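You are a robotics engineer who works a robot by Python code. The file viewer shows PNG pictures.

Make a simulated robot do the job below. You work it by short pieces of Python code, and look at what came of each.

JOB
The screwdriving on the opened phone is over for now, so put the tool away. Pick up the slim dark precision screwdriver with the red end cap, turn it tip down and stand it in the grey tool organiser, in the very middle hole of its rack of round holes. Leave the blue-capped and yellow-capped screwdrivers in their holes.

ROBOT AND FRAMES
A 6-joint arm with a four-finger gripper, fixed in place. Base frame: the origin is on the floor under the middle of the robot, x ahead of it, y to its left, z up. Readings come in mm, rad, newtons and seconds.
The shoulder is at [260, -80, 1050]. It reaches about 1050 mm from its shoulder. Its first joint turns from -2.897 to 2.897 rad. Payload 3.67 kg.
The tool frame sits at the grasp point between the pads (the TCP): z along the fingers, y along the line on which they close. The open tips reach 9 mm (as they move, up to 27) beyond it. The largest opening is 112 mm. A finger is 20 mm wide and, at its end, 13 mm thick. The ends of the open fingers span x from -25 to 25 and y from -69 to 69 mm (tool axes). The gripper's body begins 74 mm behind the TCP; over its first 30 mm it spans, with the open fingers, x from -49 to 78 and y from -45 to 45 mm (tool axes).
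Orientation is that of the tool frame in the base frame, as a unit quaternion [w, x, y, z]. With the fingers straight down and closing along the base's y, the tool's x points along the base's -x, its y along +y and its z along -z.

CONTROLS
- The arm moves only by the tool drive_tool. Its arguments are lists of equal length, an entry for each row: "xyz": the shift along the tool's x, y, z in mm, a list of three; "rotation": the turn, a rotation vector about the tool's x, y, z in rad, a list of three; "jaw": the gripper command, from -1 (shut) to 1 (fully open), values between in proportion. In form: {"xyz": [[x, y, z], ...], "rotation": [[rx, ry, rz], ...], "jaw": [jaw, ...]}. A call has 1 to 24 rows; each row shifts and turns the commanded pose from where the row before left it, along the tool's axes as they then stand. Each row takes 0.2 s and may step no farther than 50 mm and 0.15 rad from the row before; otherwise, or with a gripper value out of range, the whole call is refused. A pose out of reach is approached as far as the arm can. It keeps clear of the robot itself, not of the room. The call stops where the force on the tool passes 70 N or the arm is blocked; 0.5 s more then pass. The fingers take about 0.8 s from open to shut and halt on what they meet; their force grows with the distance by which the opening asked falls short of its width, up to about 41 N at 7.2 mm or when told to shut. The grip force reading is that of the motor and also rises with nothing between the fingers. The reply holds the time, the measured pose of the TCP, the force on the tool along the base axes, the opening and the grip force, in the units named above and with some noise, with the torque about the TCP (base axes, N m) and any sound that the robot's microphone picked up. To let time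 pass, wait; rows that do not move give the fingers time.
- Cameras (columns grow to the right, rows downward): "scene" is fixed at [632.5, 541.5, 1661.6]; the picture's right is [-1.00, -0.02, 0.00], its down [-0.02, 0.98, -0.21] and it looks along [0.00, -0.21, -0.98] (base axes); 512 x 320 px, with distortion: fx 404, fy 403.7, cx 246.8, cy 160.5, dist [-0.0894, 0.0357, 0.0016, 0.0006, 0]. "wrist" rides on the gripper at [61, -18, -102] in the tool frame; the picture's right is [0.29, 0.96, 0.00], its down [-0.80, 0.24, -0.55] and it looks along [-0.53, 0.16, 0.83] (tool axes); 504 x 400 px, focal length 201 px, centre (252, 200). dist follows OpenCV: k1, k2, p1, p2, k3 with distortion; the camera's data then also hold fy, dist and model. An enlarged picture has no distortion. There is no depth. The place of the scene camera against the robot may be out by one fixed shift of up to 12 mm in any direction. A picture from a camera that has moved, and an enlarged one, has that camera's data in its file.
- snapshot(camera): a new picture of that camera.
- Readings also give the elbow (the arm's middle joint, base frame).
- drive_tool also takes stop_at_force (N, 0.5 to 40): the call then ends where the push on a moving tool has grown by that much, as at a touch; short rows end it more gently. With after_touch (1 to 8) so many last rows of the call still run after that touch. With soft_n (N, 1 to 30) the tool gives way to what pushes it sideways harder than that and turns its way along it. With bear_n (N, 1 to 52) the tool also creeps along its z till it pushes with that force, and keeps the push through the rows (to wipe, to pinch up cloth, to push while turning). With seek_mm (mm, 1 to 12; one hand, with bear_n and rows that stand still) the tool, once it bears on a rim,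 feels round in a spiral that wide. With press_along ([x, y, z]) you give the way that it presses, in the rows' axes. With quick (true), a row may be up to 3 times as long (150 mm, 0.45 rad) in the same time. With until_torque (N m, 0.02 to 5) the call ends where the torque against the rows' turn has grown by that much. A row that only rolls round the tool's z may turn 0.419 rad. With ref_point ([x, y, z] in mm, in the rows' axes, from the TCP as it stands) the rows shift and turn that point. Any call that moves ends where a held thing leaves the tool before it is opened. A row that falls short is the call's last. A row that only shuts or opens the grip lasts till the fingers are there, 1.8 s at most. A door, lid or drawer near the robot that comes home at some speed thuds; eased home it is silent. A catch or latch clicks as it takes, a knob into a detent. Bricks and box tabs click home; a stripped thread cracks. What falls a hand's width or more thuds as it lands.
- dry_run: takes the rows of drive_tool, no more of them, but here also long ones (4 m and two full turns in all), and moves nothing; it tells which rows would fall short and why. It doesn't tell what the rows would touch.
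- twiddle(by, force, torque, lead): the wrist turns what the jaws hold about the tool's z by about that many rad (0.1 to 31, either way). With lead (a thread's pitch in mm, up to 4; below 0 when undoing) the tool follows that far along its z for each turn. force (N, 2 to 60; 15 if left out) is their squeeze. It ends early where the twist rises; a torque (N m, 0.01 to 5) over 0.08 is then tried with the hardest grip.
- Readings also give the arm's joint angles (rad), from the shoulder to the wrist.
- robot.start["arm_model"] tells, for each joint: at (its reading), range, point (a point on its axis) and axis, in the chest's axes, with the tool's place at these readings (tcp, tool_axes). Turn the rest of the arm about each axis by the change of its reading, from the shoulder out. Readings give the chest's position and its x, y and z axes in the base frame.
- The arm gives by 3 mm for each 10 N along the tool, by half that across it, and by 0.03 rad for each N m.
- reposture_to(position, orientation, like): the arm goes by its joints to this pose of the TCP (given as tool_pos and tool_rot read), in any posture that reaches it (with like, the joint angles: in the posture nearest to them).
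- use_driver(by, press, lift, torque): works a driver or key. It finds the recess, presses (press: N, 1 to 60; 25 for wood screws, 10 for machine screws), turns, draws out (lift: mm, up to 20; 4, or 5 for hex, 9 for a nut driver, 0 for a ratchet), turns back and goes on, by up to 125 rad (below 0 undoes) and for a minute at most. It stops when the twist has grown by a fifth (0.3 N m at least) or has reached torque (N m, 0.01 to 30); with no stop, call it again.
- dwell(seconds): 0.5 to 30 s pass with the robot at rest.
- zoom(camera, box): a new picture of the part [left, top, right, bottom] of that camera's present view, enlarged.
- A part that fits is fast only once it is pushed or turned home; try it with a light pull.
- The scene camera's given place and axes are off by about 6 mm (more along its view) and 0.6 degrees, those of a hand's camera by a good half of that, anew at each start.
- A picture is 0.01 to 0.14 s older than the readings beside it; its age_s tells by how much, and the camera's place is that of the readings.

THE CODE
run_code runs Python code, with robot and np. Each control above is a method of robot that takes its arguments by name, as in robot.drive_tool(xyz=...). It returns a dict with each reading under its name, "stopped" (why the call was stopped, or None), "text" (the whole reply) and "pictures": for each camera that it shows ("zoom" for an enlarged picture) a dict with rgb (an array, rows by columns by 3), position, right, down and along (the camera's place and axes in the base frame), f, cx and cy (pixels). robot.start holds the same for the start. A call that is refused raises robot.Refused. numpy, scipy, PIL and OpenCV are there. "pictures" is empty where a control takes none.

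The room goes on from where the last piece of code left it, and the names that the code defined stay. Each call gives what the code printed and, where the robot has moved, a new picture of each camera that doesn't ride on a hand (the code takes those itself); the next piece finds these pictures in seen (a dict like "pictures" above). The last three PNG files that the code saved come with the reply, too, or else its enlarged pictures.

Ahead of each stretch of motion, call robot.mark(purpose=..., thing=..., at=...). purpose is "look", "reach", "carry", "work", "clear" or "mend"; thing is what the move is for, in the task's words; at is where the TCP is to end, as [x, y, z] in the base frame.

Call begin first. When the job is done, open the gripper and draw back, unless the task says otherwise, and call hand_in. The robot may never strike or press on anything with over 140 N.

Request:
begin()

```text
The code runs in /workdir/runs/start0.
time_s: 0.0
tool_pos: [349.5, 341.6, 1064.3]
tool_rot: [-0.001, 0.0, 1.0, 0.0]
wrist_force: [-0.4, 0.7, -0.3]
wrist_torque: [0.0, -0.01, 0.0]
finger_gap: 111.8
gripper_force: 0.1
joint angles: [-1.525, 0.103, 0.0, 2.028, 0.0, 1.011, 1.524]
elbow: [267.2, 1.8, 1468.7]
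chest position: [260.9, 0.9, 1048.0]
chest axes: [[1.0, 0.0004, -0.0011], [-0.0004, 1.0, -0.0006], [0.0011, 0.0006, 1.0]]
at 0 s; pictures: scene
```

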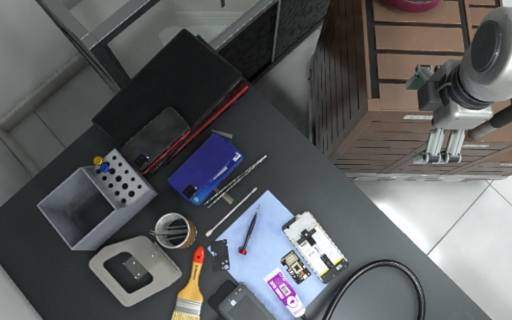

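```python
import json
from PIL import Image
print({k:(v if k not in('pictures',) else list(v.keys())) for k,v in robot.start.items()})
def save(p,name,scale=1):
    im=Image.fromarray(p['rgb'].astype(np.uint8))
    if scale!=1: im=im.resize((int(im.width*scale),int(im.height*scale)),Image.LANCZOS)
    im.save(name)
def info(p): return {k:v for k,v in p.items() if k!='rgb'}
z1=robot.zoom(camera='scene',box=[80,135,170,225]); print(z1['text']); 
z1=z1['pictures']['zoom']; print(info(z1), z1['rgb'].shape)
z2=robot.zoom(camera='scene',box=[205,190,295,270])['pictures']['zoom']
save(z1,'z1.png');save(z2,'z2.png')
s0=robot.snapshot(camera='scene')['pictures']['scene']; print(info(s0)); save(s0,'s0.png',3)
```

```text
{'stopped': None, 'text': 'time_s: 0.0\ntool_pos: [349.5, 341.6, 1064.3]\ntool_rot: [-0.001, 0.0, 1.0, 0.0]\nwrist_force: [-0.4, 0.7, -0.3]\nwrist_torque: [0.0, -0.01, 0.0]\nfinger_gap: 111.8\ngripper_force: 0.1\njoint angles: [-1.525, 0.103, 0.0, 2.028, 0.0, 1.011, 1.524]\nelbow: [267.2, 1.8, 1468.7]\nchest position: [260.9, 0.9, 1048.0]\nchest axes: [[1.0, 0.0004, -0.0011], [-0.0004, 1.0, -0.0006], [0.0011, 0.0006, 1.0]]', 'time_s': 0.0, 'tool_pos': [349.5, 341.6, 1064.3], 'tool_rot': [-0.001, 0.0, 1.0, 0.0], 'wrist_force': [-0.4, 0.7, -0.3], 'wrist_torque': [0.0, -0.01, 0.0], 'finger_gap': 111.8, 'gripper_force': 0.1, 'joint angles': [-1.525, 0.103, 0.0, 2.028, 0.0, 1.011, 1.524], 'elbow': [267.2, 1.8, 1468.7], 'chest position': [260.9, 0.9, 1048.0], 'chest axes': [[1.0, 0.0004, -0.0011], [-0.0004, 1.0, -0.0006], [0.0011, 0.0006, 1.0]], 'pictures': ['scene', 'wrist'], 'arm_model': {'at': [-1.52472, 0.10228, 0.0, 2.02842, 0.00035, 1.01072, 1.52402], 'range': [[-2.86234, 2.86234], [-1.46608, 2.05949], [0.0, 0.0], [0.03491, 2.56563], [-2.86234, 2.86234], [-2.00713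, 2.00713], [-3.00197, 3.00197]], 'point': [[-1.0, -80.5, -149.0], [-1.1, -80.6, 1.0], [-0.7, -67.7, 127.5], [2.2, 2.2, 418.7], [8.0, 125.3, 388.9], [87.0, 338.6, 253.3], [87.1, 338.6, 183.3]], 'axis': [[0.0011, 0.0006, -1.0], [-0.9989, 0.0461, -0.0011], [0.0, 0.0, 0.0], [-0.9989, 0.0461, -0.0011], [0.0397, 0.8467, -0.5305], [-0.9989, 0.0463, -0.0007], [0.0008, 0.0007, -1.0]], 'slides': [False, False, False, False, False, False, False], 'tcp': [87.2, 338.7, 16.8], 'tool_axes': [[-1.0, -0.0004, -0.0008], [-0.0004, 1.0, 0.0007], [0.0008, 0.0007, -1.0]]}}
3.50 times; it has an f, cx and cy of its own
{'position': array([ 632.5,  541.5, 1661.6]), 'right': array([-0.9998, -0.0188,  0.    ]), 'down': array([-0.0184,  0.9767, -0.2139]), 'along': array([ 0.004 , -0.2139, -0.9769]), 'f': 1412.5, 'cx': 687.2, 'cy': 90.9, 'age_s': 0.028} (320, 512, 3)
{'position': array([ 632.5,  541.5, 1661.6]), 'right': array([-0.9998, -0.0188,  0.    ]), 'down': array([-0.0184,  0.9767, -0.2139]), 'along': array([ 0.004 , -0.2139, -0.9769]), 'f': 404.0, 'cx': 246.8, 'cy': 160.5, 'fy': 403.7, 'dist': array([-0.0894,  0.0357,  0.0016,  0.0006,  0.    ]), 'model': 'radial', 'age_s': 0.028}
at 0 s; pictures: z1.png, z2.png, s0.png
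```

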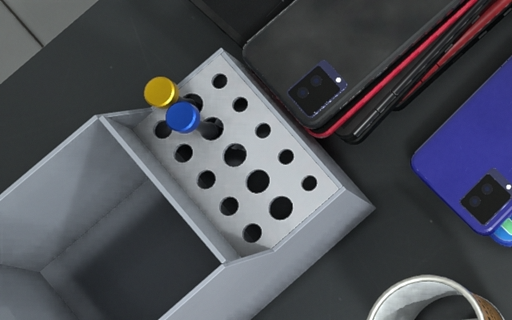

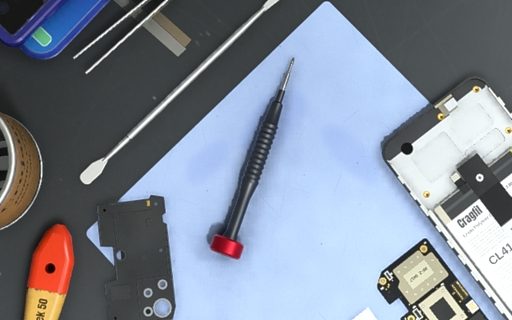

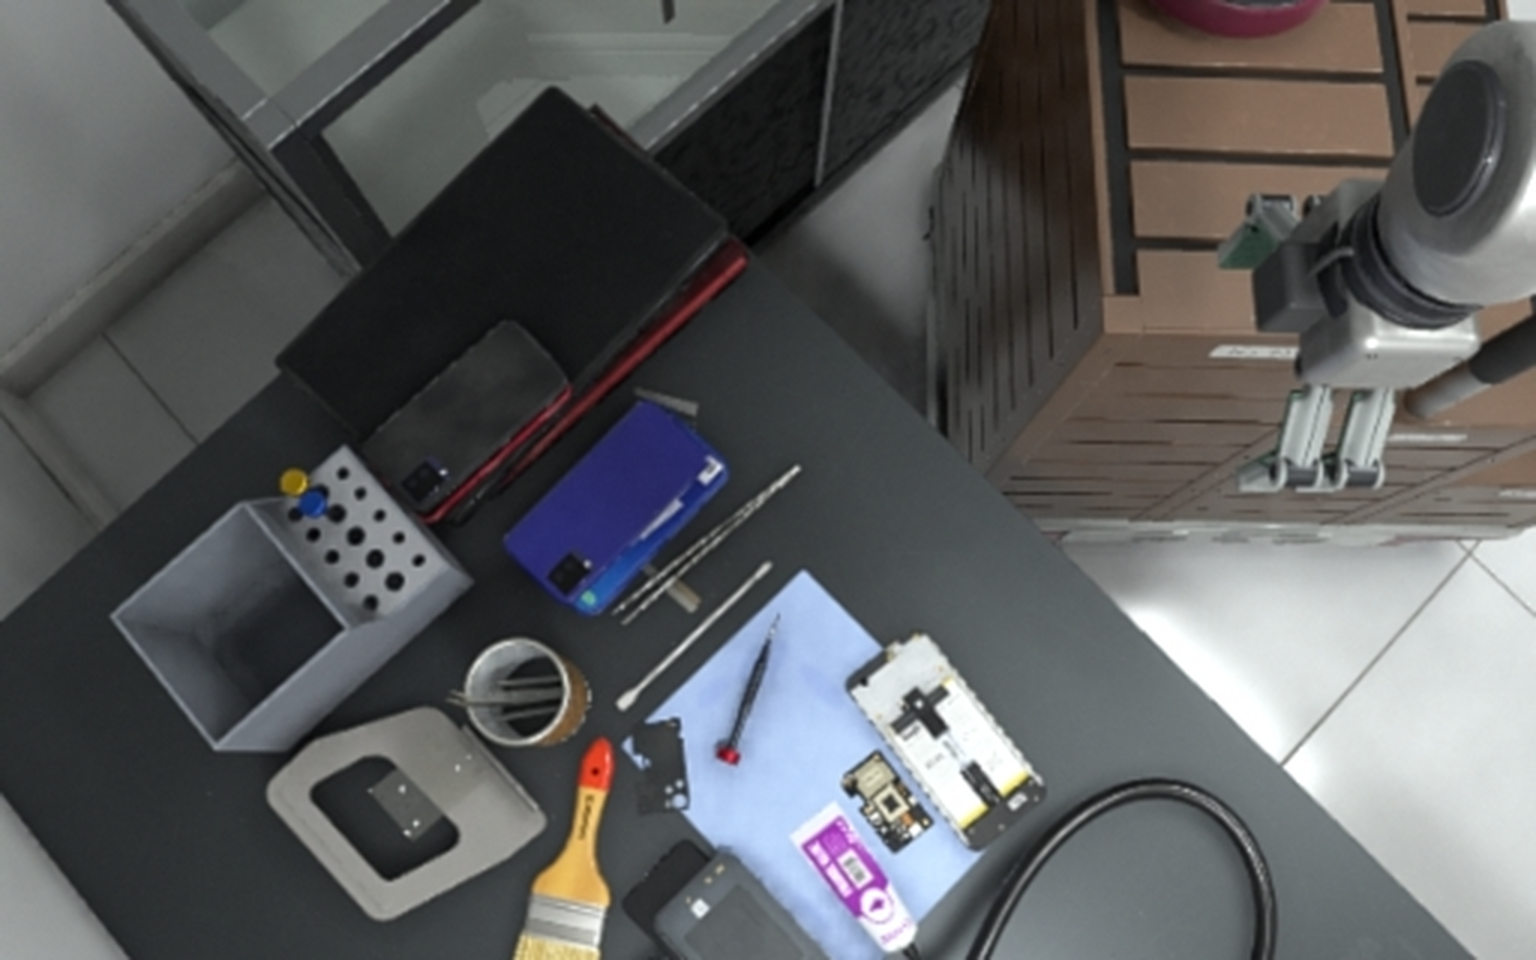

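```python
w0=robot.snapshot(camera='wrist')['pictures']['wrist']; print(info(w0)); save(w0,'w0.png',2)
z1=robot.zoom(camera='scene',box=[80,145,165,198+15])['pictures']['zoom']; print(info(z1))
z2=robot.zoom(camera='scene',box=[208,202,293,257])['pictures']['zoom'];print(info(z2))
save(z1,'z1.png',2);save(z2,'z2.png',2)
```

```text
{'position': array([ 289.6,  322.2, 1166.6]), 'right': array([-0.29  ,  0.9571,  0.    ]), 'down': array([0.7979, 0.2417, 0.5522]), 'along': array([ 0.5284,  0.1602, -0.8337]), 'f': 200.6, 'cx': 252.0, 'cy': 200.0, 'age_s': 0.038}
{'position': array([ 632.5,  541.5, 1661.6]), 'right': array([-0.9998, -0.0188,  0.    ]), 'down': array([-0.0184,  0.9767, -0.2139]), 'along': array([ 0.004 , -0.2139, -0.9769]), 'f': 1869.7, 'cx': 838.5, 'cy': 73.3, 'age_s': 0.028}
{'position': array([ 632.5,  541.5, 1661.6]), 'right': array([-0.9998, -0.0188,  0.    ]), 'down': array([-0.0184,  0.9767, -0.2139]), 'along': array([ 0.004 , -0.2139, -0.9769]), 'f': 2328.4, 'cx': 234.6, 'cy': -239.6, 'age_s': 0.028}
at 0 s; pictures: w0.png, z1.png, z2.png
```

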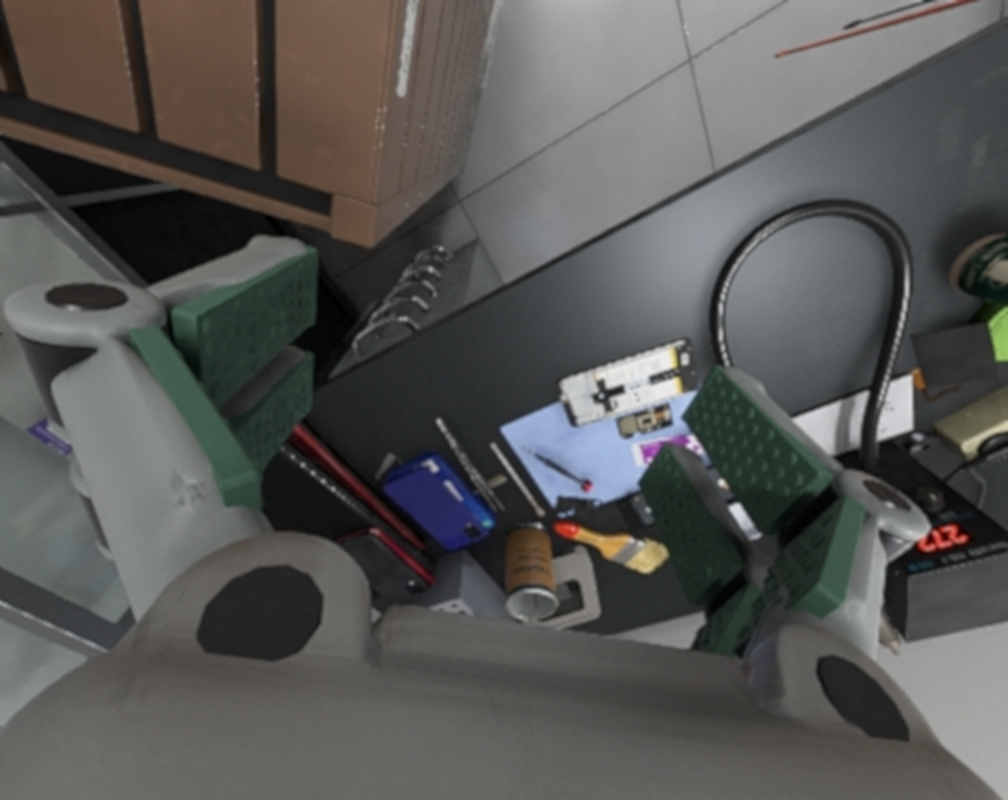

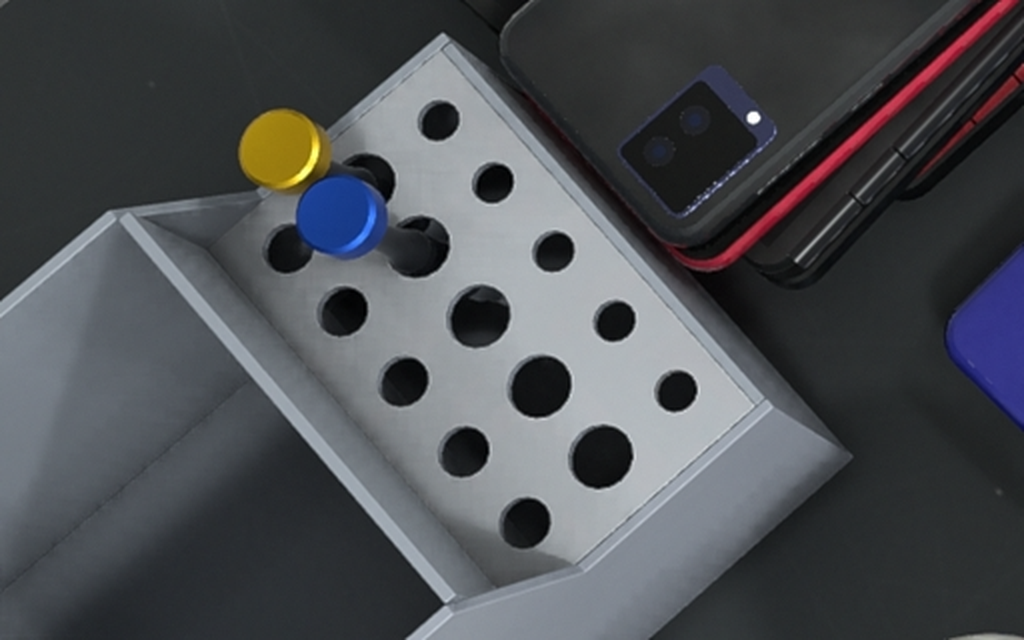

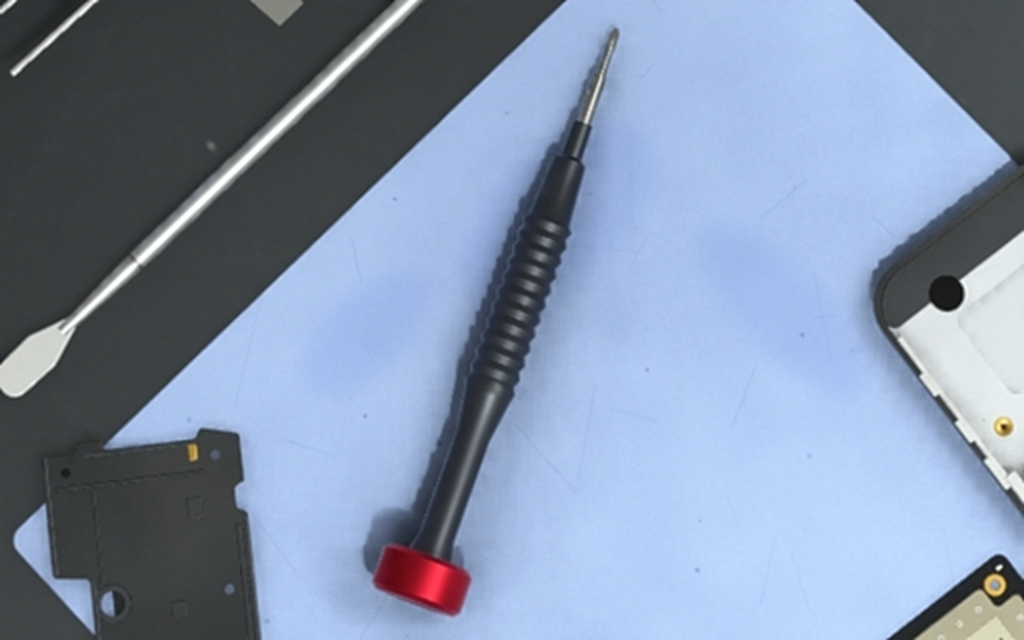

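```python
wz1=robot.zoom(camera='wrist',box=[238,198,322,265])['pictures']['zoom']; print(info(wz1), wz1['rgb'].shape)
wz2=robot.zoom(camera='wrist',box=[195,250,279,317])['pictures']['zoom']; print(info(wz2))
save(wz1,'wz1.png',2);save(wz2,'wz2.png',2)
z3=robot.zoom(camera='scene',box=[20,135,212,255])['pictures']['zoom']; print(info(z3)); save(z3,'z3.png',2)
```

```text
{'position': array([ 289.6,  322.2, 1166.6]), 'right': array([-0.29  ,  0.9571,  0.    ]), 'down': array([0.7979, 0.2417, 0.5522]), 'along': array([ 0.5284,  0.1602, -0.8337]), 'f': 1197.6, 'cx': 84.8, 'cy': 11.9, 'age_s': 0.038} (400, 504, 3)
{'position': array([ 289.6,  322.2, 1166.6]), 'right': array([-0.29  ,  0.9571,  0.    ]), 'down': array([0.7979, 0.2417, 0.5522]), 'along': array([ 0.5284,  0.1602, -0.8337]), 'f': 1197.6, 'cx': 341.6, 'cy': -298.5, 'age_s': 0.038}
{'position': array([ 632.5,  541.5, 1661.6]), 'right': array([-0.9998, -0.0188,  0.    ]), 'down': array([-0.0184,  0.9767, -0.2139]), 'along': array([ 0.004 , -0.2139, -0.9769]), 'f': 1039.8, 'cx': 601.7, 'cy': 68.9, 'age_s': 0.028}
at 0 s; pictures: wz1.png, wz2.png, z3.png
```

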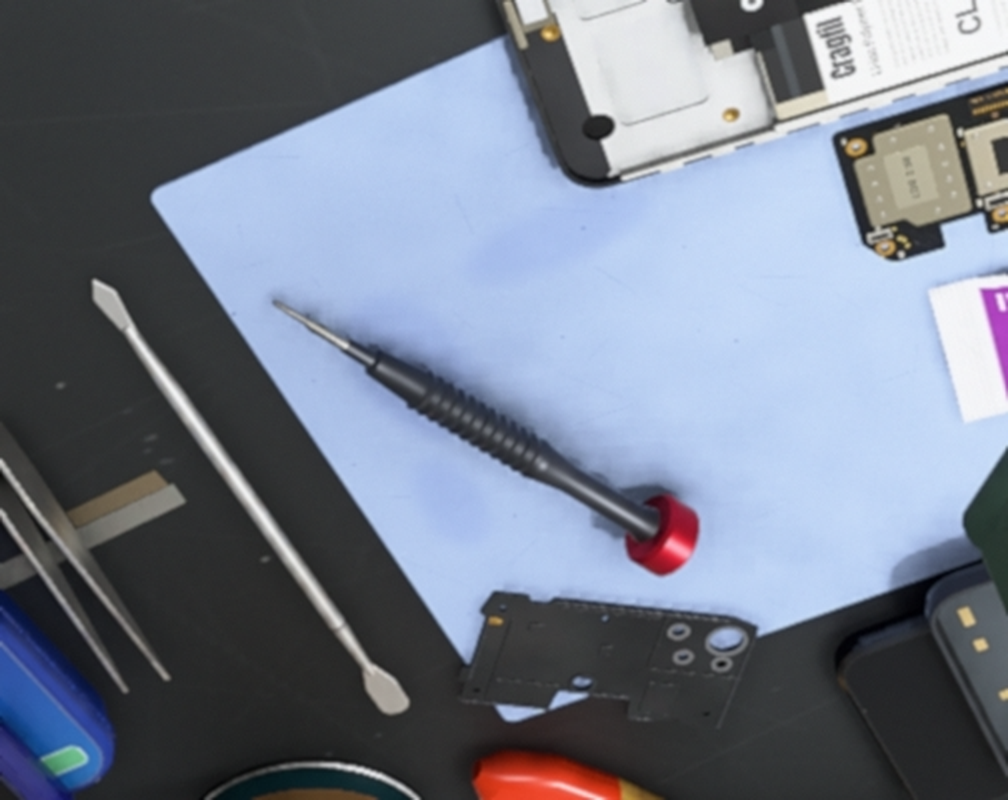

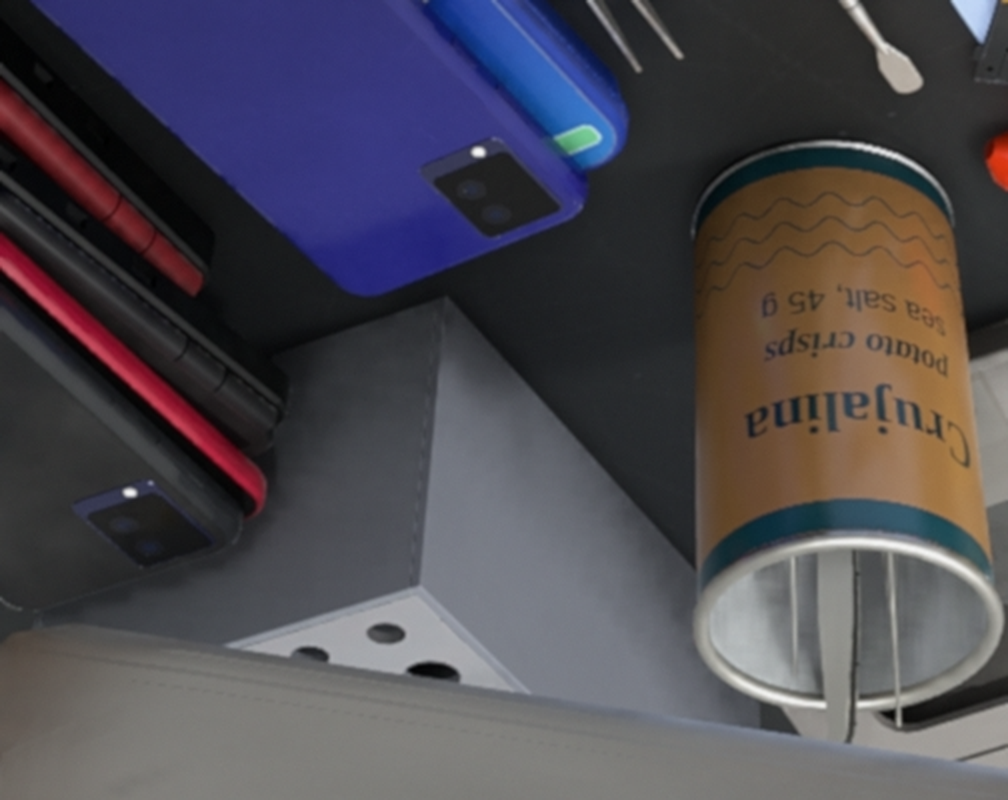

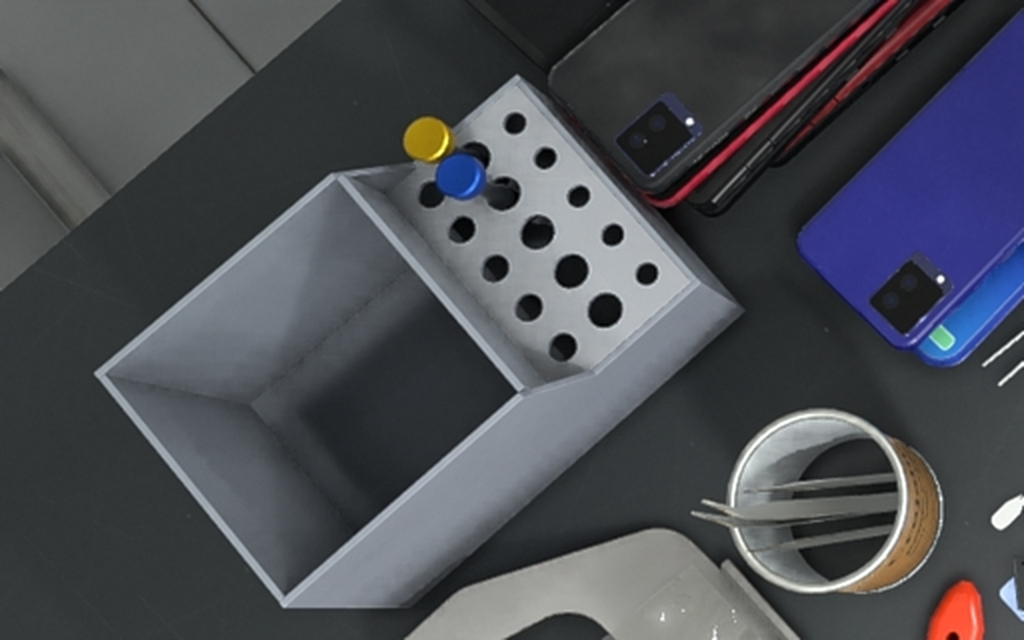

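```python
def ray(p,u,v,s=2):
    u=u/s;v=v/s
    d=p['along']+p['right']*(u-p['cx'])/p['f']+p['down']*(v-p['cy'])/p['f']
    return np.array(p['position'],float),d/np.linalg.norm(d)
def tri(*rays):
    A=np.zeros((3,3));b=np.zeros(3)
    for o,d in rays:
        M=np.eye(3)-np.outer(d,d);A+=M;b+=M@o
    X=np.linalg.solve(A,b)
    return X.round(1),[round(float(np.linalg.norm(np.cross(X-o,d))),2) for o,d in rays]
def onz(r,z):
    o,d=r;return (o+d*(z-o[2])/d[2]).round(1)
def proj(p,X,s=2):
    d=np.array(X)-p['position'];zz=d@p['along']
    return np.array([p['cx']+p['f']*(d@p['right'])/zz,p['cy']+p['f']*(d@p['down'])/zz])*s
print('tip',tri(ray(z2,615,29),ray(wz1,274,301)))
print('cap',tri(ray(z2,422,580),ray(wz1,663,535)))
print('collar',tri(ray(z2,571,160),ray(wz1,374,361)))
print('phone hole',tri(ray(z2,946,293),ray(wz1,598,127)))
print('screw',tri(ray(z2,1003,426),ray(wz1,731,115)))
print('pcb',tri(ray(z2,994,584),ray(wz1,856,147)))
print('gold',tri(ray(z2,193,452),ray(wz1,495,622)))
print('speck',tri(ray(z2,210,146),ray(wz1,265,559)))
print('speck mat',tri(ray(z2,802,335),ray(wz1,667,228)))
print('org base corner',tri(ray(z1,853,457),ray(wz2,446,297)))
print('org top corner',tri(ray(z1,771,403),ray(wz2,419,586)))
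print('hole',tri(ray(z1,676,390),ray(wz2,386,633)))
print('hole big',tri(ray(z1,601,456),ray(wz2,433,673)))
print('flash',tri(ray(z1,754,118),ray(wz2,130,492)))
print('cup top',tri(ray(z3,818,500),ray(wz2,850,622)))
```

```text
tip (array([606.8, 443.5, 764.2]), [1.32, 1.32])
cap (array([641.5, 548.2, 771.9]), [0.69, 0.69])
collar (array([614.9, 469.1, 766.7]), [1.13, 1.13])
phone hole (array([543.1, 492.9, 763.9]), [0.96, 0.96])
screw (array([532.3, 517.8, 764.1]), [0.72, 0.72])
pcb (array([533.8, 547.2, 761.8]), [0.48, 0.48])
gold (array([685.4, 525.1, 765.8]), [1.16, 1.16])
speck (array([684.3, 467.1, 762.5]), [1.51, 1.51])
speck mat (array([565.9, 508.5, 767.6]), [7.57, 7.57])
org base corner (array([833.9, 423.5, 766.1]), [2.25, 2.25])
org top corner (array([834.5, 423. , 845.8]), [1.44, 1.44])
hole (array([855.7, 420.2, 846.3]), [1.81, 1.81])
hole big (array([871.1, 435.3, 845.7]), [1.53, 1.53])
flash (array([848.2, 353.2, 825.9]), [2.56, 2.56])
cup top (array([777.7, 509.6, 871.3]), [0.56, 0.56])
at 0 s; pictures: none, as the robot has not moved
```

```python
zr=845.5
H={}
for n,(u,v) in dict(m1=(366,181),m2=(420,246),m3=(479,316),m4=(539,385),m5=(601,456),f1=(438,120),f3=(553,251),f5=(676,390),b1=(287,248),b3=(403,381),b5=(525,522)).items():
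    H[n]=onz(ray(z1,u,v),zr);print(n,H[n])
print('dia',np.linalg.norm(onz(ray(z1,447,316),zr)-onz(ray(z1,511,316),zr)))
for n,(u,v),h in [('blue',(337,217),'m2'),('yellow',(280,149),'m1')]:
    print(n,tri(ray(z1,u,v),(H[h],np.array([0,0,1.]))))
print('cap dia',np.linalg.norm(onz(ray(z1,296,217),885)-onz(ray(z1,378,217),885)))
for u,v in [(443,34),(771,403),(582,570),(258,190),(497,586),(208,246)]:print((u,v),onz(ray(z1,u,v),zr))
for z in (870,880,890,900):
    print(z,[onz(ray(z3,u,v),z) for u,v in [(335,174),(524,394),(283,606),(96,373)]])
# screwdriver
for n,(u,v,z) in dict(tip=(615,29,765),collar0=(584,124,766),collar=(571,160,766),rib0=(549,222,767),rib1=(493,388,768),neck=(475,440,769),capf=(430,555,771),cape=(416,602,771)).items(): print(n,onz(ray(z2,u,v),z))
print(np.linalg.norm(onz(ray(z2,0,300),768)-onz(ray(z2,100,300),768))/100)
```

```text
m1 [927.9 376.2 845.5]
m2 [914.6 390.7 845.5]
m3 [900.1 406.1 845.5]
m4 [885.5 421.3 845.5]
m5 [870.6 436.7 845.5]
f1 [913.1 361.9 845.5]
f3 [884.9 391.2 845.5]
f5 [855.2 421.8 845.5]
b1 [944.  391.7 845.5]
b3 [915.6 421.  845.5]
b5 [886.  451.5 845.5]
dia 14.203168660549
blue (array([915.4, 392.1, 893. ]), [1.62, 1.62])
yellow (array([928.7, 377.7, 892.8]), [1.71, 1.71])
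cap dia 17.302600960549324
(443, 34) [913.8 342.1 845.5]
(771, 403) [834.1 424.3 845.5]
(582, 570) [872.7 461.8 845.5]
(258, 190) [951.8 378.7 845.5]
(497, 586) [891.  465.6 845.5]
(208, 246) [961.6 391.5 845.5]
870 [array([972.5, 388.9, 870. ]), array([891.6, 472.5, 870. ]), array([974.1, 552.6, 870. ]), array([1055. ,  467.6,  870. ])]
880 [array([968.2, 390.8, 880. ]), array([888.3, 473.4, 880. ]), array([969.8, 552.4, 880. ]), array([1049.7,  468.6,  880. ])]
890 [array([963.9, 392.7, 890. ]), array([885. , 474.3, 890. ]), array([965.5, 552.3, 890. ]), array([1044.3,  469.5,  890. ])]
900 [array([959.6, 394.7, 900. ]), array([881.8, 475.1, 900. ]), array([961.2, 552.1, 900. ]), array([1039. ,  470.4,  900. ])]
tip [606.2 444.8 765. ]
collar0 [612.  463.2 766. ]
collar [614.4 470.1 766. ]
rib0 [618.4 482.  767. ]
rib1 [628.5 513.3 768. ]
neck [631.7 523.  769. ]
capf [639.7 544.3 771. ]
cape [642.2 552.8 771. ]
0.18902380802428131
at 0 s; pictures: none, as the robot has not moved
```

```python
g1=robot.zoom(camera='scene',box=[380,50,512,175])['pictures']['zoom']; save(g1,'g1.png',2)
g2=robot.zoom(camera='wrist',box=[0,100,200,280])['pictures']['zoom']; save(g2,'g2.png',2)
g3=robot.zoom(camera='wrist',box=[290,170,490,350])['pictures']['zoom']; save(g3,'g3.png',2)
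print(info(g2),info(g3))
```

```text
{'position': array([ 289.6,  322.2, 1166.6]), 'right': array([-0.29  ,  0.9571,  0.    ]), 'down': array([0.7979, 0.2417, 0.5522]), 'along': array([ 0.5284,  0.1602, -0.8337]), 'f': 445.8, 'cx': 560.0, 'cy': 222.2, 'age_s': 0.038} {'position': array([ 289.6,  322.2, 1166.6]), 'right': array([-0.29  ,  0.9571,  0.    ]), 'down': array([0.7979, 0.2417, 0.5522]), 'along': array([ 0.5284,  0.1602, -0.8337]), 'f': 445.8, 'cx': -54.7, 'cy': 66.7, 'age_s': 0.038}
at 0 s; pictures: g1.png, g2.png, g3.png
```

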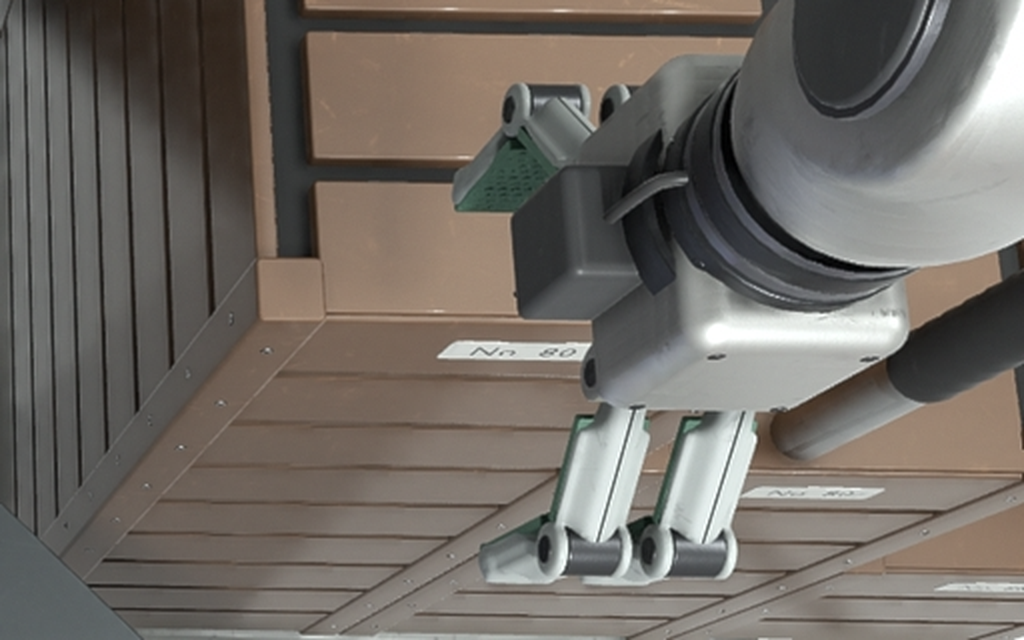

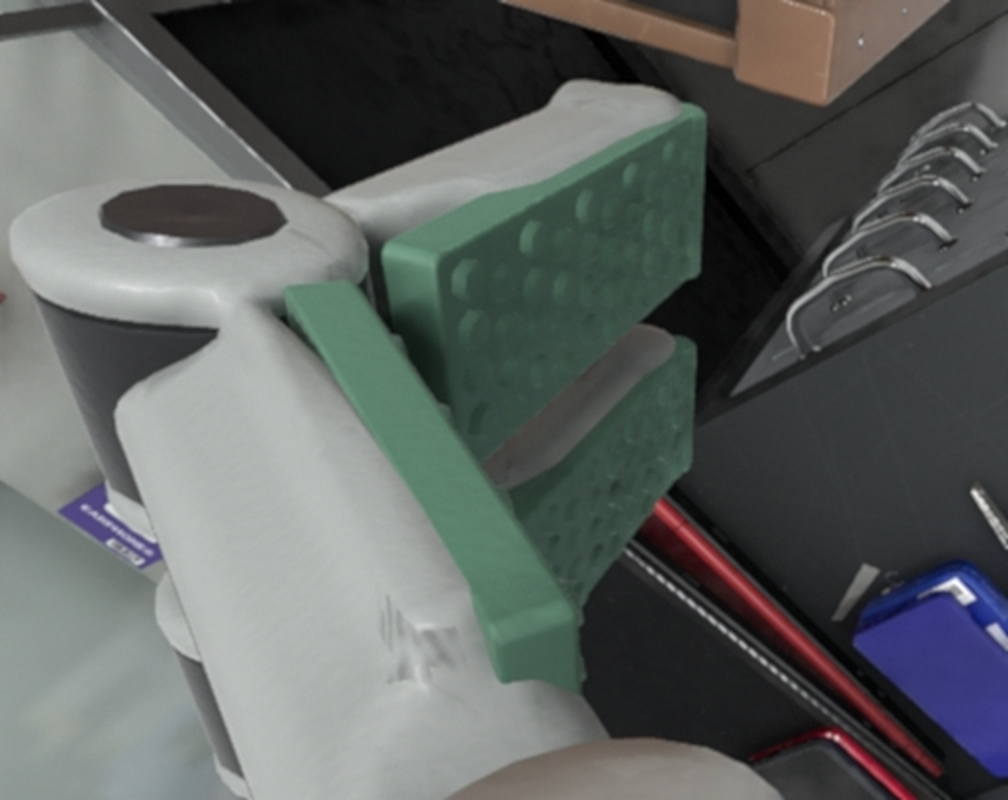

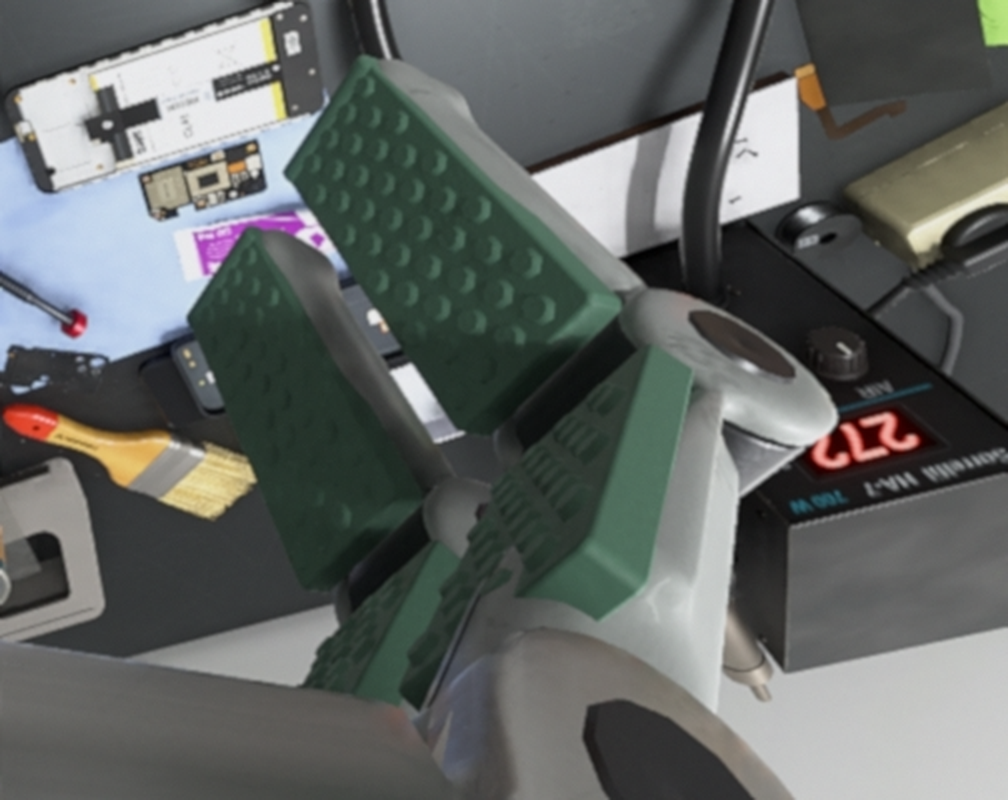

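```python
from scipy.spatial.transform import Rotation as Rot, Slerp
def Rq(q): return Rot.from_quat([q[1],q[2],q[3],q[0]]).as_matrix()
R0=Rq(robot.start['tool_rot']);P0=np.array(robot.start['tool_pos'])
def ony(r,y,P=P0,R=R0):
    o,d=r;o=R.T@(o-P);d=R.T@d
    return (o+d*(y-o[1])/d[1]).round(1)
for uv in [(704,110),(700,275),(695,343),(692,468),(440,256)]:print(uv,ony(ray(g2,*uv),-56))
for uv in [(363,55),(286,172),(251,230),(188,318),(588,305),(468,432),(306,588)]:print(uv,ony(ray(g3,*uv),56))
# scene view of the gripper
for uv in [(482,545),(484,580),(547,549),(650,548),(735,550),(590,375),(712,340),(900,335),(680,58)]:
    o,d=ray(g1,*uv);o=R0.T@(o-P0);d=R0.T@d
    print(uv,[(o+d*(x-o[0])/d[0]).round(0) for x in (-35,-25,5,25,35)])
```

```text
(704, 110) [ 24.5 -56.   -1.2]
(700, 275) [  4.1 -56.   -0.2]
(695, 343) [ -5.3 -56.   -0.9]
(692, 468) [-26.2 -56.    0. ]
(440, 256) [ 25.7 -56.  -46.2]
(363, 55) [24.4 56.   0.7]
(286, 172) [ 4.9 56.   0.3]
(251, 230) [-5.6 56.  -0.5]
(188, 318) [-25.1  56.    0.1]
(588, 305) [ 24.1  56.  -44.8]
(468, 432) [  6.8  56.  -45.5]
(306, 588) [-22.7  56.  -45.3]
(482, 545) [array([-35.,  59.,  -8.]), array([-25.,  54.,  15.]), array([ 5., 36., 87.]), array([ 25.,  25., 135.]), array([ 35.,  19., 159.])]
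(484, 580) [array([-35.,  70.,  -8.]), array([-25.,  65.,  16.]), array([ 5., 49., 87.]), array([ 25.,  38., 135.]), array([ 35.,  33., 159.])]
(547, 549) [array([-35.,  70., -52.]), array([-25.,  65., -30.]), array([ 5., 49., 37.]), array([25., 39., 81.]), array([ 35.,  34., 103.])]
(650, 548) [array([ -35.,   83., -109.]), array([-25.,  79., -89.]), array([  5.,  64., -30.]), array([25., 55.,  9.]), array([35., 50., 29.])]
(735, 550) [array([ -35.,   93., -148.]), array([ -25.,   88., -130.]), array([  5.,  75., -75.]), array([ 25.,  67., -39.]), array([ 35.,  62., -21.])]
(590, 375) [array([-35.,  30., -86.]), array([-25.,  23., -65.]), array([ 5.,  3., -3.]), array([ 25., -11.,  39.]), array([ 35., -18.,  60.])]
(712, 340) [array([ -35.,   41., -147.]), array([ -25.,   35., -129.]), array([  5.,  16., -74.]), array([ 25.,   3., -38.]), array([ 35.,  -4., -19.])]
(900, 335) [array([ -35.,   64., -216.]), array([ -25.,   58., -201.]), array([   5.,   42., -155.]), array([  25.,   31., -124.]), array([  35.,   25., -108.])]
(680, 58) [array([ -35.,  -32., -145.]), array([ -25.,  -42., -127.]), array([  5., -70., -72.]), array([ 25., -89., -35.]), array([ 35., -98., -17.])]
at 0 s; pictures: none, as the robot has not moved
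```

```python
acc=[]
for i in range(6):
    p=robot.zoom(camera='scene',box=[95,160,143,200])['pictures']['zoom'];acc.append(p['rgb'].astype(float))
z4=dict(p);z4['rgb']=np.mean(acc,0);print(info(z4))
def gam(p,g=0.5):
    q=dict(p);q['rgb']=255*(p['rgb']/255.)**g;return q
save(gam(z4,0.5),'z4.png',2)
z5=robot.zoom(camera='scene',box=[140,190,348,320])['pictures']['zoom'];save(z5,'z5.png',2);print(info(z5))
```

```text
{'position': array([ 632.5,  541.5, 1661.6]), 'right': array([-0.9998, -0.0188,  0.    ]), 'down': array([-0.0184,  0.9767, -0.2139]), 'along': array([ 0.004 , -0.2139, -0.9769]), 'f': 3184.1, 'cx': 1274.0, 'cy': 4.7, 'age_s': 0.028}
{'position': array([ 632.5,  541.5, 1661.6]), 'right': array([-0.9998, -0.0188,  0.    ]), 'down': array([-0.0184,  0.9767, -0.2139]), 'along': array([ 0.004 , -0.2139, -0.9769]), 'f': 972.7, 'cx': 263.0, 'cy': -71.1, 'age_s': 0.028}
at 0 s; pictures: z4.png, z5.png
```

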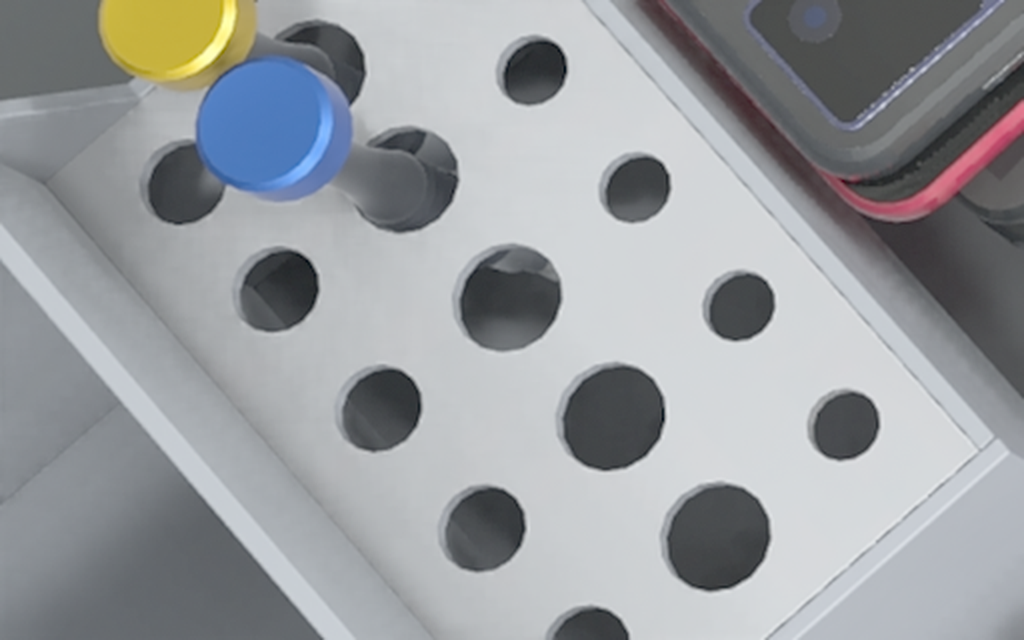

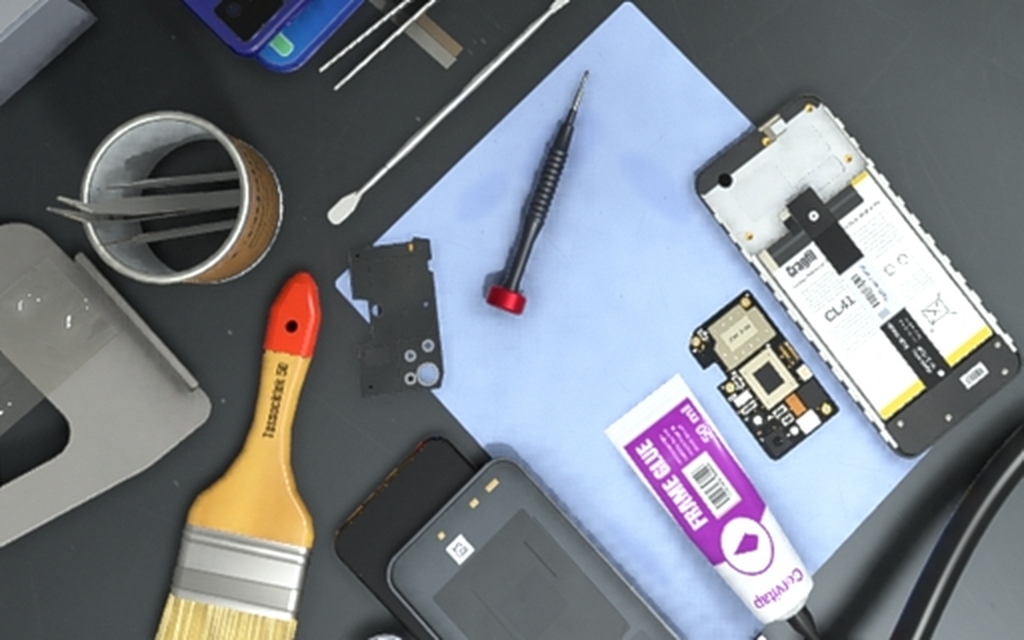

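```python
import cv2
from scipy.optimize import least_squares
def sray(u,v,s=3):
    K=np.array([[s0['f'],0,s0['cx']],[0,s0['fy'],s0['cy']],[0,0,1]])
    x,y=cv2.undistortPoints(np.array([[[u/s,v/s]]],float),K,s0['dist'])[0,0]
    d=s0['along']+x*s0['right']+y*s0['down'];return np.array(s0['position']),d/np.linalg.norm(d)
print('crate corner',tri(sray(1105,333),ray(w0,372,246)))
hs=[(985,950),(1020,870),(1075,812),(1150,787),(1215,805),(1260,865),(1268,940)]
hw=np.array([(724,365),(720,300),(738,250),(780,218),(830,207),(880,225),(903,270),(897,330),(880,400),(868,465)],float)
hwd=np.concatenate([np.linspace(hw[i],hw[i+1],20) for i in range(len(hw)-1)])
for uv in hs:
    c=[tri(sray(*uv),ray(w0,*w)) for w in hwd];print(uv,min(c,key=lambda t:t[1][0]))
am=robot.start['arm_model'];CP=np.array(robot.start['chest position']);CA=np.array(robot.start['chest axes']).T
def fk(q,pts=False):
    R=np.eye(3);t=np.zeros(3);out=[]
    for i in range(7):
        a=np.array(am['axis'][i]);p=np.array(am['point'][i]);out.append(CP+CA@(R@p+t))
        if np.linalg.norm(a)<.5: continue
        Ri=Rot.from_rotvec(a/np.linalg.norm(a)*(q[i]-am['at'][i])).as_matrix()
        t=R@(p-Ri@p)+t;R=R@Ri
    P=CP+CA@(R@np.array(am['tcp'])+t);Rt=CA@R@np.array(am['tool_axes']).T
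    return (P,Rt,np.array(out)) if pts else (P,Rt)
def ik(P,R,q0):
    def f(q):
        p,r=fk(q);return np.r_[(p-P)/100,Rot.from_matrix(r@R.T).as_rotvec(),1e-3*(q-q0)]
    s=least_squares(f,q0);return s.x,np.linalg.norm(s.fun[:6])
def frame(x,z):
    z=np.array(z,float);z/=np.linalg.norm(z);x=np.array(x,float);x-=z*(x@z);x/=np.linalg.norm(x);return np.c_[x,np.cross(z,x),z]
up=np.array([0,0,1.])
u_cap=np.array([642.2-606.2,552.8-444.8,0]);u_cap/=np.linalg.norm(u_cap)
al=np.radians(4)
Rg=frame(u_cap,-up*np.cos(al)-u_cap*np.sin(al))
cap=np.array([641.2,548.5,771.5]);cap_t=np.array([-18.5,0,22.])
Pg=cap-Rg@cap_t
def Rins(az,th):
    a=-np.array([np.cos(az),np.sin(az),0]);return frame(up,a*np.cos(th)-up*np.sin(th))
Ri=Rins(np.radians(166),np.radians(7.5));Pi=np.array([900,406,880])-Ri@cap_t
q=np.array(robot.start['joint angles'])
for n,(P,R) in dict(pre=(Pg+70*up,Rg),g=(Pg,Rg),lift=(Pg+150*up,Rg),mid=((Pg+Pi)/2+170*up,Slerp([0,1],Rot.from_matrix([Rg,Ri]))(0.5).as_matrix()),hov=(Pi+100*up,Ri),ins=(Pi,Ri)).items():
    q,e=ik(P,R,q);print(n,P.round(0),q.round(2),round(e,4),fk(q,True)[2][3:].round(0).tolist())
```

```text
crate corner (array([382.1, 251.9, 860.1]), [2.22, 2.22])
(985, 950) (array([423.5, 707.8, 595.2]), [0.0, 0.0])
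(1020, 870) (array([428.7, 627.3, 760. ]), [1.29, 1.29])
(1075, 812) (array([403. , 582.8, 813.9]), [0.15, 0.15])
(1150, 787) (array([336.7, 566.6, 772. ]), [0.21, 0.21])
(1215, 805) (array([286.6, 579.5, 765.2]), [0.09, 0.09])
(1260, 865) (array([318.2, 608.4, 914.4]), [0.08, 0.08])
(1268, 940) (array([255.5, 672.7, 771.3]), [0.5, 0.5])
pre [648. 567. 862.] [-1.12  1.13 -0.    0.8  -0.01  1.28  3.02] 0.0 [[433.0, 282.0, 1192.0], [487.0, 397.0, 1187.0], [653.0, 583.0, 1098.0], [651.0, 578.0, 1028.0]]
g [648. 567. 792.] [-1.12  1.22 -0.    0.81 -0.01  1.18  3.02] 0.0 [[437.0, 292.0, 1157.0], [491.0, 405.0, 1140.0], [653.0, 583.0, 1028.0], [651.0, 578.0, 958.0]]
lift [648. 567. 942.] [-1.12  1.07 -0.    0.71 -0.01  1.43  3.02] 0.0 [[428.0, 273.0, 1217.0], [483.0, 387.0, 1231.0], [653.0, 583.0, 1178.0], [651.0, 578.0, 1108.0]]
mid [ 764.  489. 1017.] [-1.06  0.67 -0.    1.61 -1.06  0.65  4.4 ] 0.0 [[404.0, 176.0, 1358.0], [462.0, 278.0, 1310.0], [606.0, 466.0, 1191.0], [653.0, 473.0, 1140.0]]
hov [ 881.  411. 1001.] [-0.92  0.93 -0.    1.57 -1.82  1.23  5.66] 0.0 [[480.0, 210.0, 1270.0], [543.0, 293.0, 1197.0], [654.0, 467.0, 1032.0], [721.0, 451.0, 1023.0]]
ins [881. 411. 901.] [-0.92  1.1  -0.    1.53 -1.87  1.26  5.79] 0.0 [[500.0, 234.0, 1206.0], [558.0, 309.0, 1122.0], [654.0, 467.0, 932.0], [721.0, 451.0, 923.0]]
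at 0 s; pictures: none, as the robot has not moved
```

```python
al=np.radians(1)
Rg=frame(-u_cap,-up*np.cos(al)-u_cap*np.sin(al))
cap_t=np.array([17,0,22.]);Pg=cap-Rg@cap_t
def Rins(az,th):
    az=np.radians(az);th=np.radians(th)
    a=-np.array([np.cos(az),np.sin(az),0]);return frame(-up,a*np.cos(th)-up*np.sin(th))
Rh=Rins(205,4.7);Ph=np.array([900,406,970])-Rh@cap_t
Ri=Rins(177,4.7);Pi=np.array([900,406,880])-Ri@cap_t
q=np.array(robot.start['joint angles'])
seq=dict(pre=(Pg+45*up,Rg),g=(Pg,Rg),lift=(Pg+120*up,Rg))
for s in (.25,.5,.75): seq[s]=((Pg+170*up)*(1-s)+(Ph+30*up)*s,Slerp([0,1],Rot.from_matrix([Rg,Rh]))(s).as_matrix())
seq.update(hov=(Ph,Rh),ins=(Pi,Ri))
for n,(P,R) in seq.items():
    q,e=ik(P,R,q);print(n,P.round(0),q.round(2),round(e,4),fk(q,True)[2][3:].round(0).tolist())
def rows(P,R,poses):
    xyz=[];rot=[]
    for p,r in poses:
        xyz.append((R.T@(p-P)).tolist());rot.append(Rot.from_matrix(R.T@r).as_rotvec().tolist());P,R=p,r
    return xyz,rot
def bez(c,s):
    c=[np.array(x,float) for x in c]
    while len(c)>1:c=[a*(1-s)+b*s for a,b in zip(c,c[1:])]
    return c[0]
def ease(n,k=3):
    v=np.array([min(1,(i+.7)/k,(n-i-.3)/k) for i in range(n)]);return np.cumsum(v)/v.sum()
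def arc(c,s):
    t=np.linspace(0,1,300);p=np.array([bez(c,x) for x in t]);L=np.r_[0,np.cumsum(np.linalg.norm(np.diff(p,axis=0),axis=1))]
    return bez(c,np.interp(s*L[-1],L,t))
def sl(Ra,Rb,s): return Slerp([0,1],Rot.from_matrix([Ra,Rb]))(float(np.clip(s,0,1))).as_matrix()
def J(g): return g/56-1
Ppre=Pg+45*up
ss=ease(14)
poses=[(arc([P0,Ppre+[-30,-22,170],Ppre],s),sl(R0,Rg,s)) for s in ss]
xyz,rot=rows(P0,R0,poses);jaw=[float(J(112+(33-112)*min(1,s*1.2))) for s in ss]
print(np.linalg.norm(xyz,axis=1).round(0),np.linalg.norm(rot,axis=1).round(3))
print(robot.dry_run(xyz=xyz,rotation=rot,jaw=jaw)['text'])
```

```text
pre [647. 565. 838.] [-1.12  1.11 -0.    0.92 -0.    1.14 -0.13] 0.0 [[432.0, 278.0, 1203.0], [486.0, 392.0, 1186.0], [648.0, 569.0, 1075.0], [648.0, 568.0, 1005.0]]
g [647. 565. 793.] [-1.12  1.17 -0.    0.92 -0.    1.07 -0.12] 0.0 [[435.0, 286.0, 1179.0], [489.0, 398.0, 1155.0], [648.0, 569.0, 1030.0], [648.0, 568.0, 960.0]]
lift [647. 565. 913.] [-1.12  1.03  0.    0.87 -0.    1.26 -0.13] 0.0 [[426.0, 266.0, 1233.0], [481.0, 381.0, 1232.0], [648.0, 569.0, 1150.0], [648.0, 568.0, 1080.0]]
0.25 [705. 523. 977.] [-1.06  0.72  0.    1.37 -0.17  0.7   0.09] 0.0 [[412.0, 192.0, 1340.0], [472.0, 300.0, 1315.0], [643.0, 465.0, 1198.0], [661.0, 482.0, 1132.0]]
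0.5 [764. 481. 991.] [-0.86  0.59  0.    1.84 -1.79  0.13  1.7 ] 0.0 [[436.0, 124.0, 1379.0], [507.0, 207.0, 1314.0], [637.0, 382.0, 1164.0], [675.0, 411.0, 1113.0]]
0.75 [ 823.  439. 1005.] [-0.69  0.62  0.    1.87 -2.89  0.48  2.84] 0.0 [[475.0, 99.0, 1371.0], [555.0, 166.0, 1299.0], [643.0, 325.0, 1107.0], [696.0, 359.0, 1077.0]]
hov [881. 397. 989.] [-0.62  0.8   0.    1.87 -2.92  1.02  3.04] 0.0 [[528.0, 114.0, 1317.0], [601.0, 167.0, 1229.0], [668.0, 298.0, 1008.0], [731.0, 327.0, 1002.0]]
ins [879. 407. 899.] [-0.85  1.06  0.    1.67 -2.17  1.24  2.8 ] 0.0 [[515.0, 213.0, 1223.0], [571.0, 277.0, 1129.0], [644.0, 419.0, 918.0], [714.0, 416.0, 912.0]]
[ 9. 23. 36. 40. 40. 40. 40. 40. 40. 40. 40. 36. 23.  9.] [0.026 0.062 0.099 0.11  0.11  0.11  0.11  0.11  0.11  0.11  0.11  0.099
 0.062 0.026]
every row is in reach
at 0 s; pictures: scene
```

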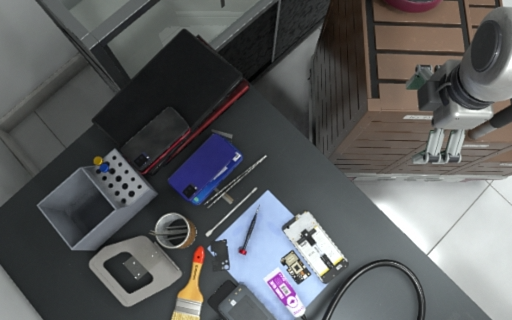

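```python
ql,_=ik(Pg+130*up,Rg,np.array([-1.12,1.03,0,.87,0,1.26,-.13]))
qh,e=ik(Ph,Rh,np.array([-.8,.8,0,1.87,.3,-1.0,-.1]));print(qh.round(2),e,fk(qh,True)[2][3:].round(0).tolist())
qi,e=ik(Pi,Ri,qh);print(qi.round(2),e,fk(qi,True)[2][3:].round(0).tolist())
tip_t=cap_t+110*np.array([np.cos(.082),0,np.sin(.082)])
for s in np.linspace(0,1,9):
    p,r=fk(ql+(qh-ql)*s);print(round(s,2),p.round(0),(p+r@tip_t).round(0),r[:,2].round(2))
```

```text
[-0.85  0.81  0.    1.73  0.52 -0.94 -0.29] 7.762870294635418e-07 [[479.0, 172.0, 1314.0], [546.0, 248.0, 1238.0], [668.0, 298.0, 1008.0], [731.0, 327.0, 1002.0]]
[-0.96  1.08  0.    1.32  1.19 -1.14 -0.68] 1.8349808438495383e-06 [[487.0, 242.0, 1212.0], [551.0, 332.0, 1150.0], [644.0, 419.0, 918.0], [714.0, 416.0, 912.0]]
0.0 [647. 565. 923.] [606. 444. 894.] [-0.01 -0.02 -1.  ]
0.12 [671. 586. 903.] [627. 476. 850.] [ 0.04  0.18 -0.98]
0.25 [700. 599. 894.] [653. 504. 818.] [ 0.11  0.36 -0.93]
0.38 [733. 602. 894.] [685. 527. 798.] [ 0.21  0.51 -0.83]
0.5 [769. 591. 901.] [725. 538. 791.] [ 0.35  0.61 -0.72]
0.62 [806. 565. 916.] [770. 533. 795.] [ 0.5   0.65 -0.58]
0.75 [840. 523. 936.] [818. 510. 808.] [ 0.66  0.63 -0.42]
0.88 [867. 466. 960.] [863. 467. 830.] [ 0.8   0.55 -0.25]
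1.0 [881. 397. 989.] [900. 406. 860.] [ 0.9   0.42 -0.08]
at 0 s; pictures: none, as the robot has not moved
```

```python
robot.mark(purpose='reach',thing='slim dark precision screwdriver with the red end cap',at=Pg.round(0).tolist())
r=robot.drive_tool(xyz=xyz,rotation=rot,jaw=jaw);print(r['text'],list(r['pictures']))
P1=np.array(r['tool_pos']);R1=Rq(r['tool_rot']);r1=r
w1=robot.snapshot(camera='wrist')['pictures']['wrist'];save(w1,'w1.png',2);print(info(w1))
w1z=robot.zoom(camera='wrist',box=[160,50,340,210])['pictures']['zoom'];save(w1z,'w1z.png',2);print(info(w1z))
```

```text
time_s: 4.0
tool_pos: [645.5, 564.6, 843.0]
tool_rot: [-0.005, -0.585, 0.811, -0.005]
wrist_force: [-0.3, -0.1, 0.1]
wrist_torque: [0.01, 0.02, 0.04]
finger_gap: 33.3
gripper_force: 0.0
joint angles: [-1.126, 1.084, 0.0, 0.946, -0.007, 1.122, -0.122]
elbow: [429.7, 273.8, 1212.7]
joints allow a turn about the tool's z of: [3.142, -2.793]
chest position: [262.2, 3.0, 1047.9]
chest axes: [[1.0, 0.0, -0.0015], [0.0, 1.0, -0.0016], [0.0015, 0.0016, 1.0]] []
{'position': array([645.9, 502. , 946.8]), 'right': array([-0.9996,  0.0269,  0.0016]), 'down': array([0.0234, 0.8401, 0.5419]), 'along': array([ 0.0132,  0.5417, -0.8404]), 'f': 200.6, 'cx': 252.0, 'cy': 200.0, 'age_s': 0.025}
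{'position': array([645.9, 502. , 946.8]), 'right': array([-0.9996,  0.0269,  0.0016]), 'down': array([0.0234, 0.8401, 0.5419]), 'along': array([ 0.0132,  0.5417, -0.8404]), 'f': 501.5, 'cx': 257.0, 'cy': 375.0, 'age_s': 0.025}
at 4 s; pictures: scene, w1.png, w1z.png
```

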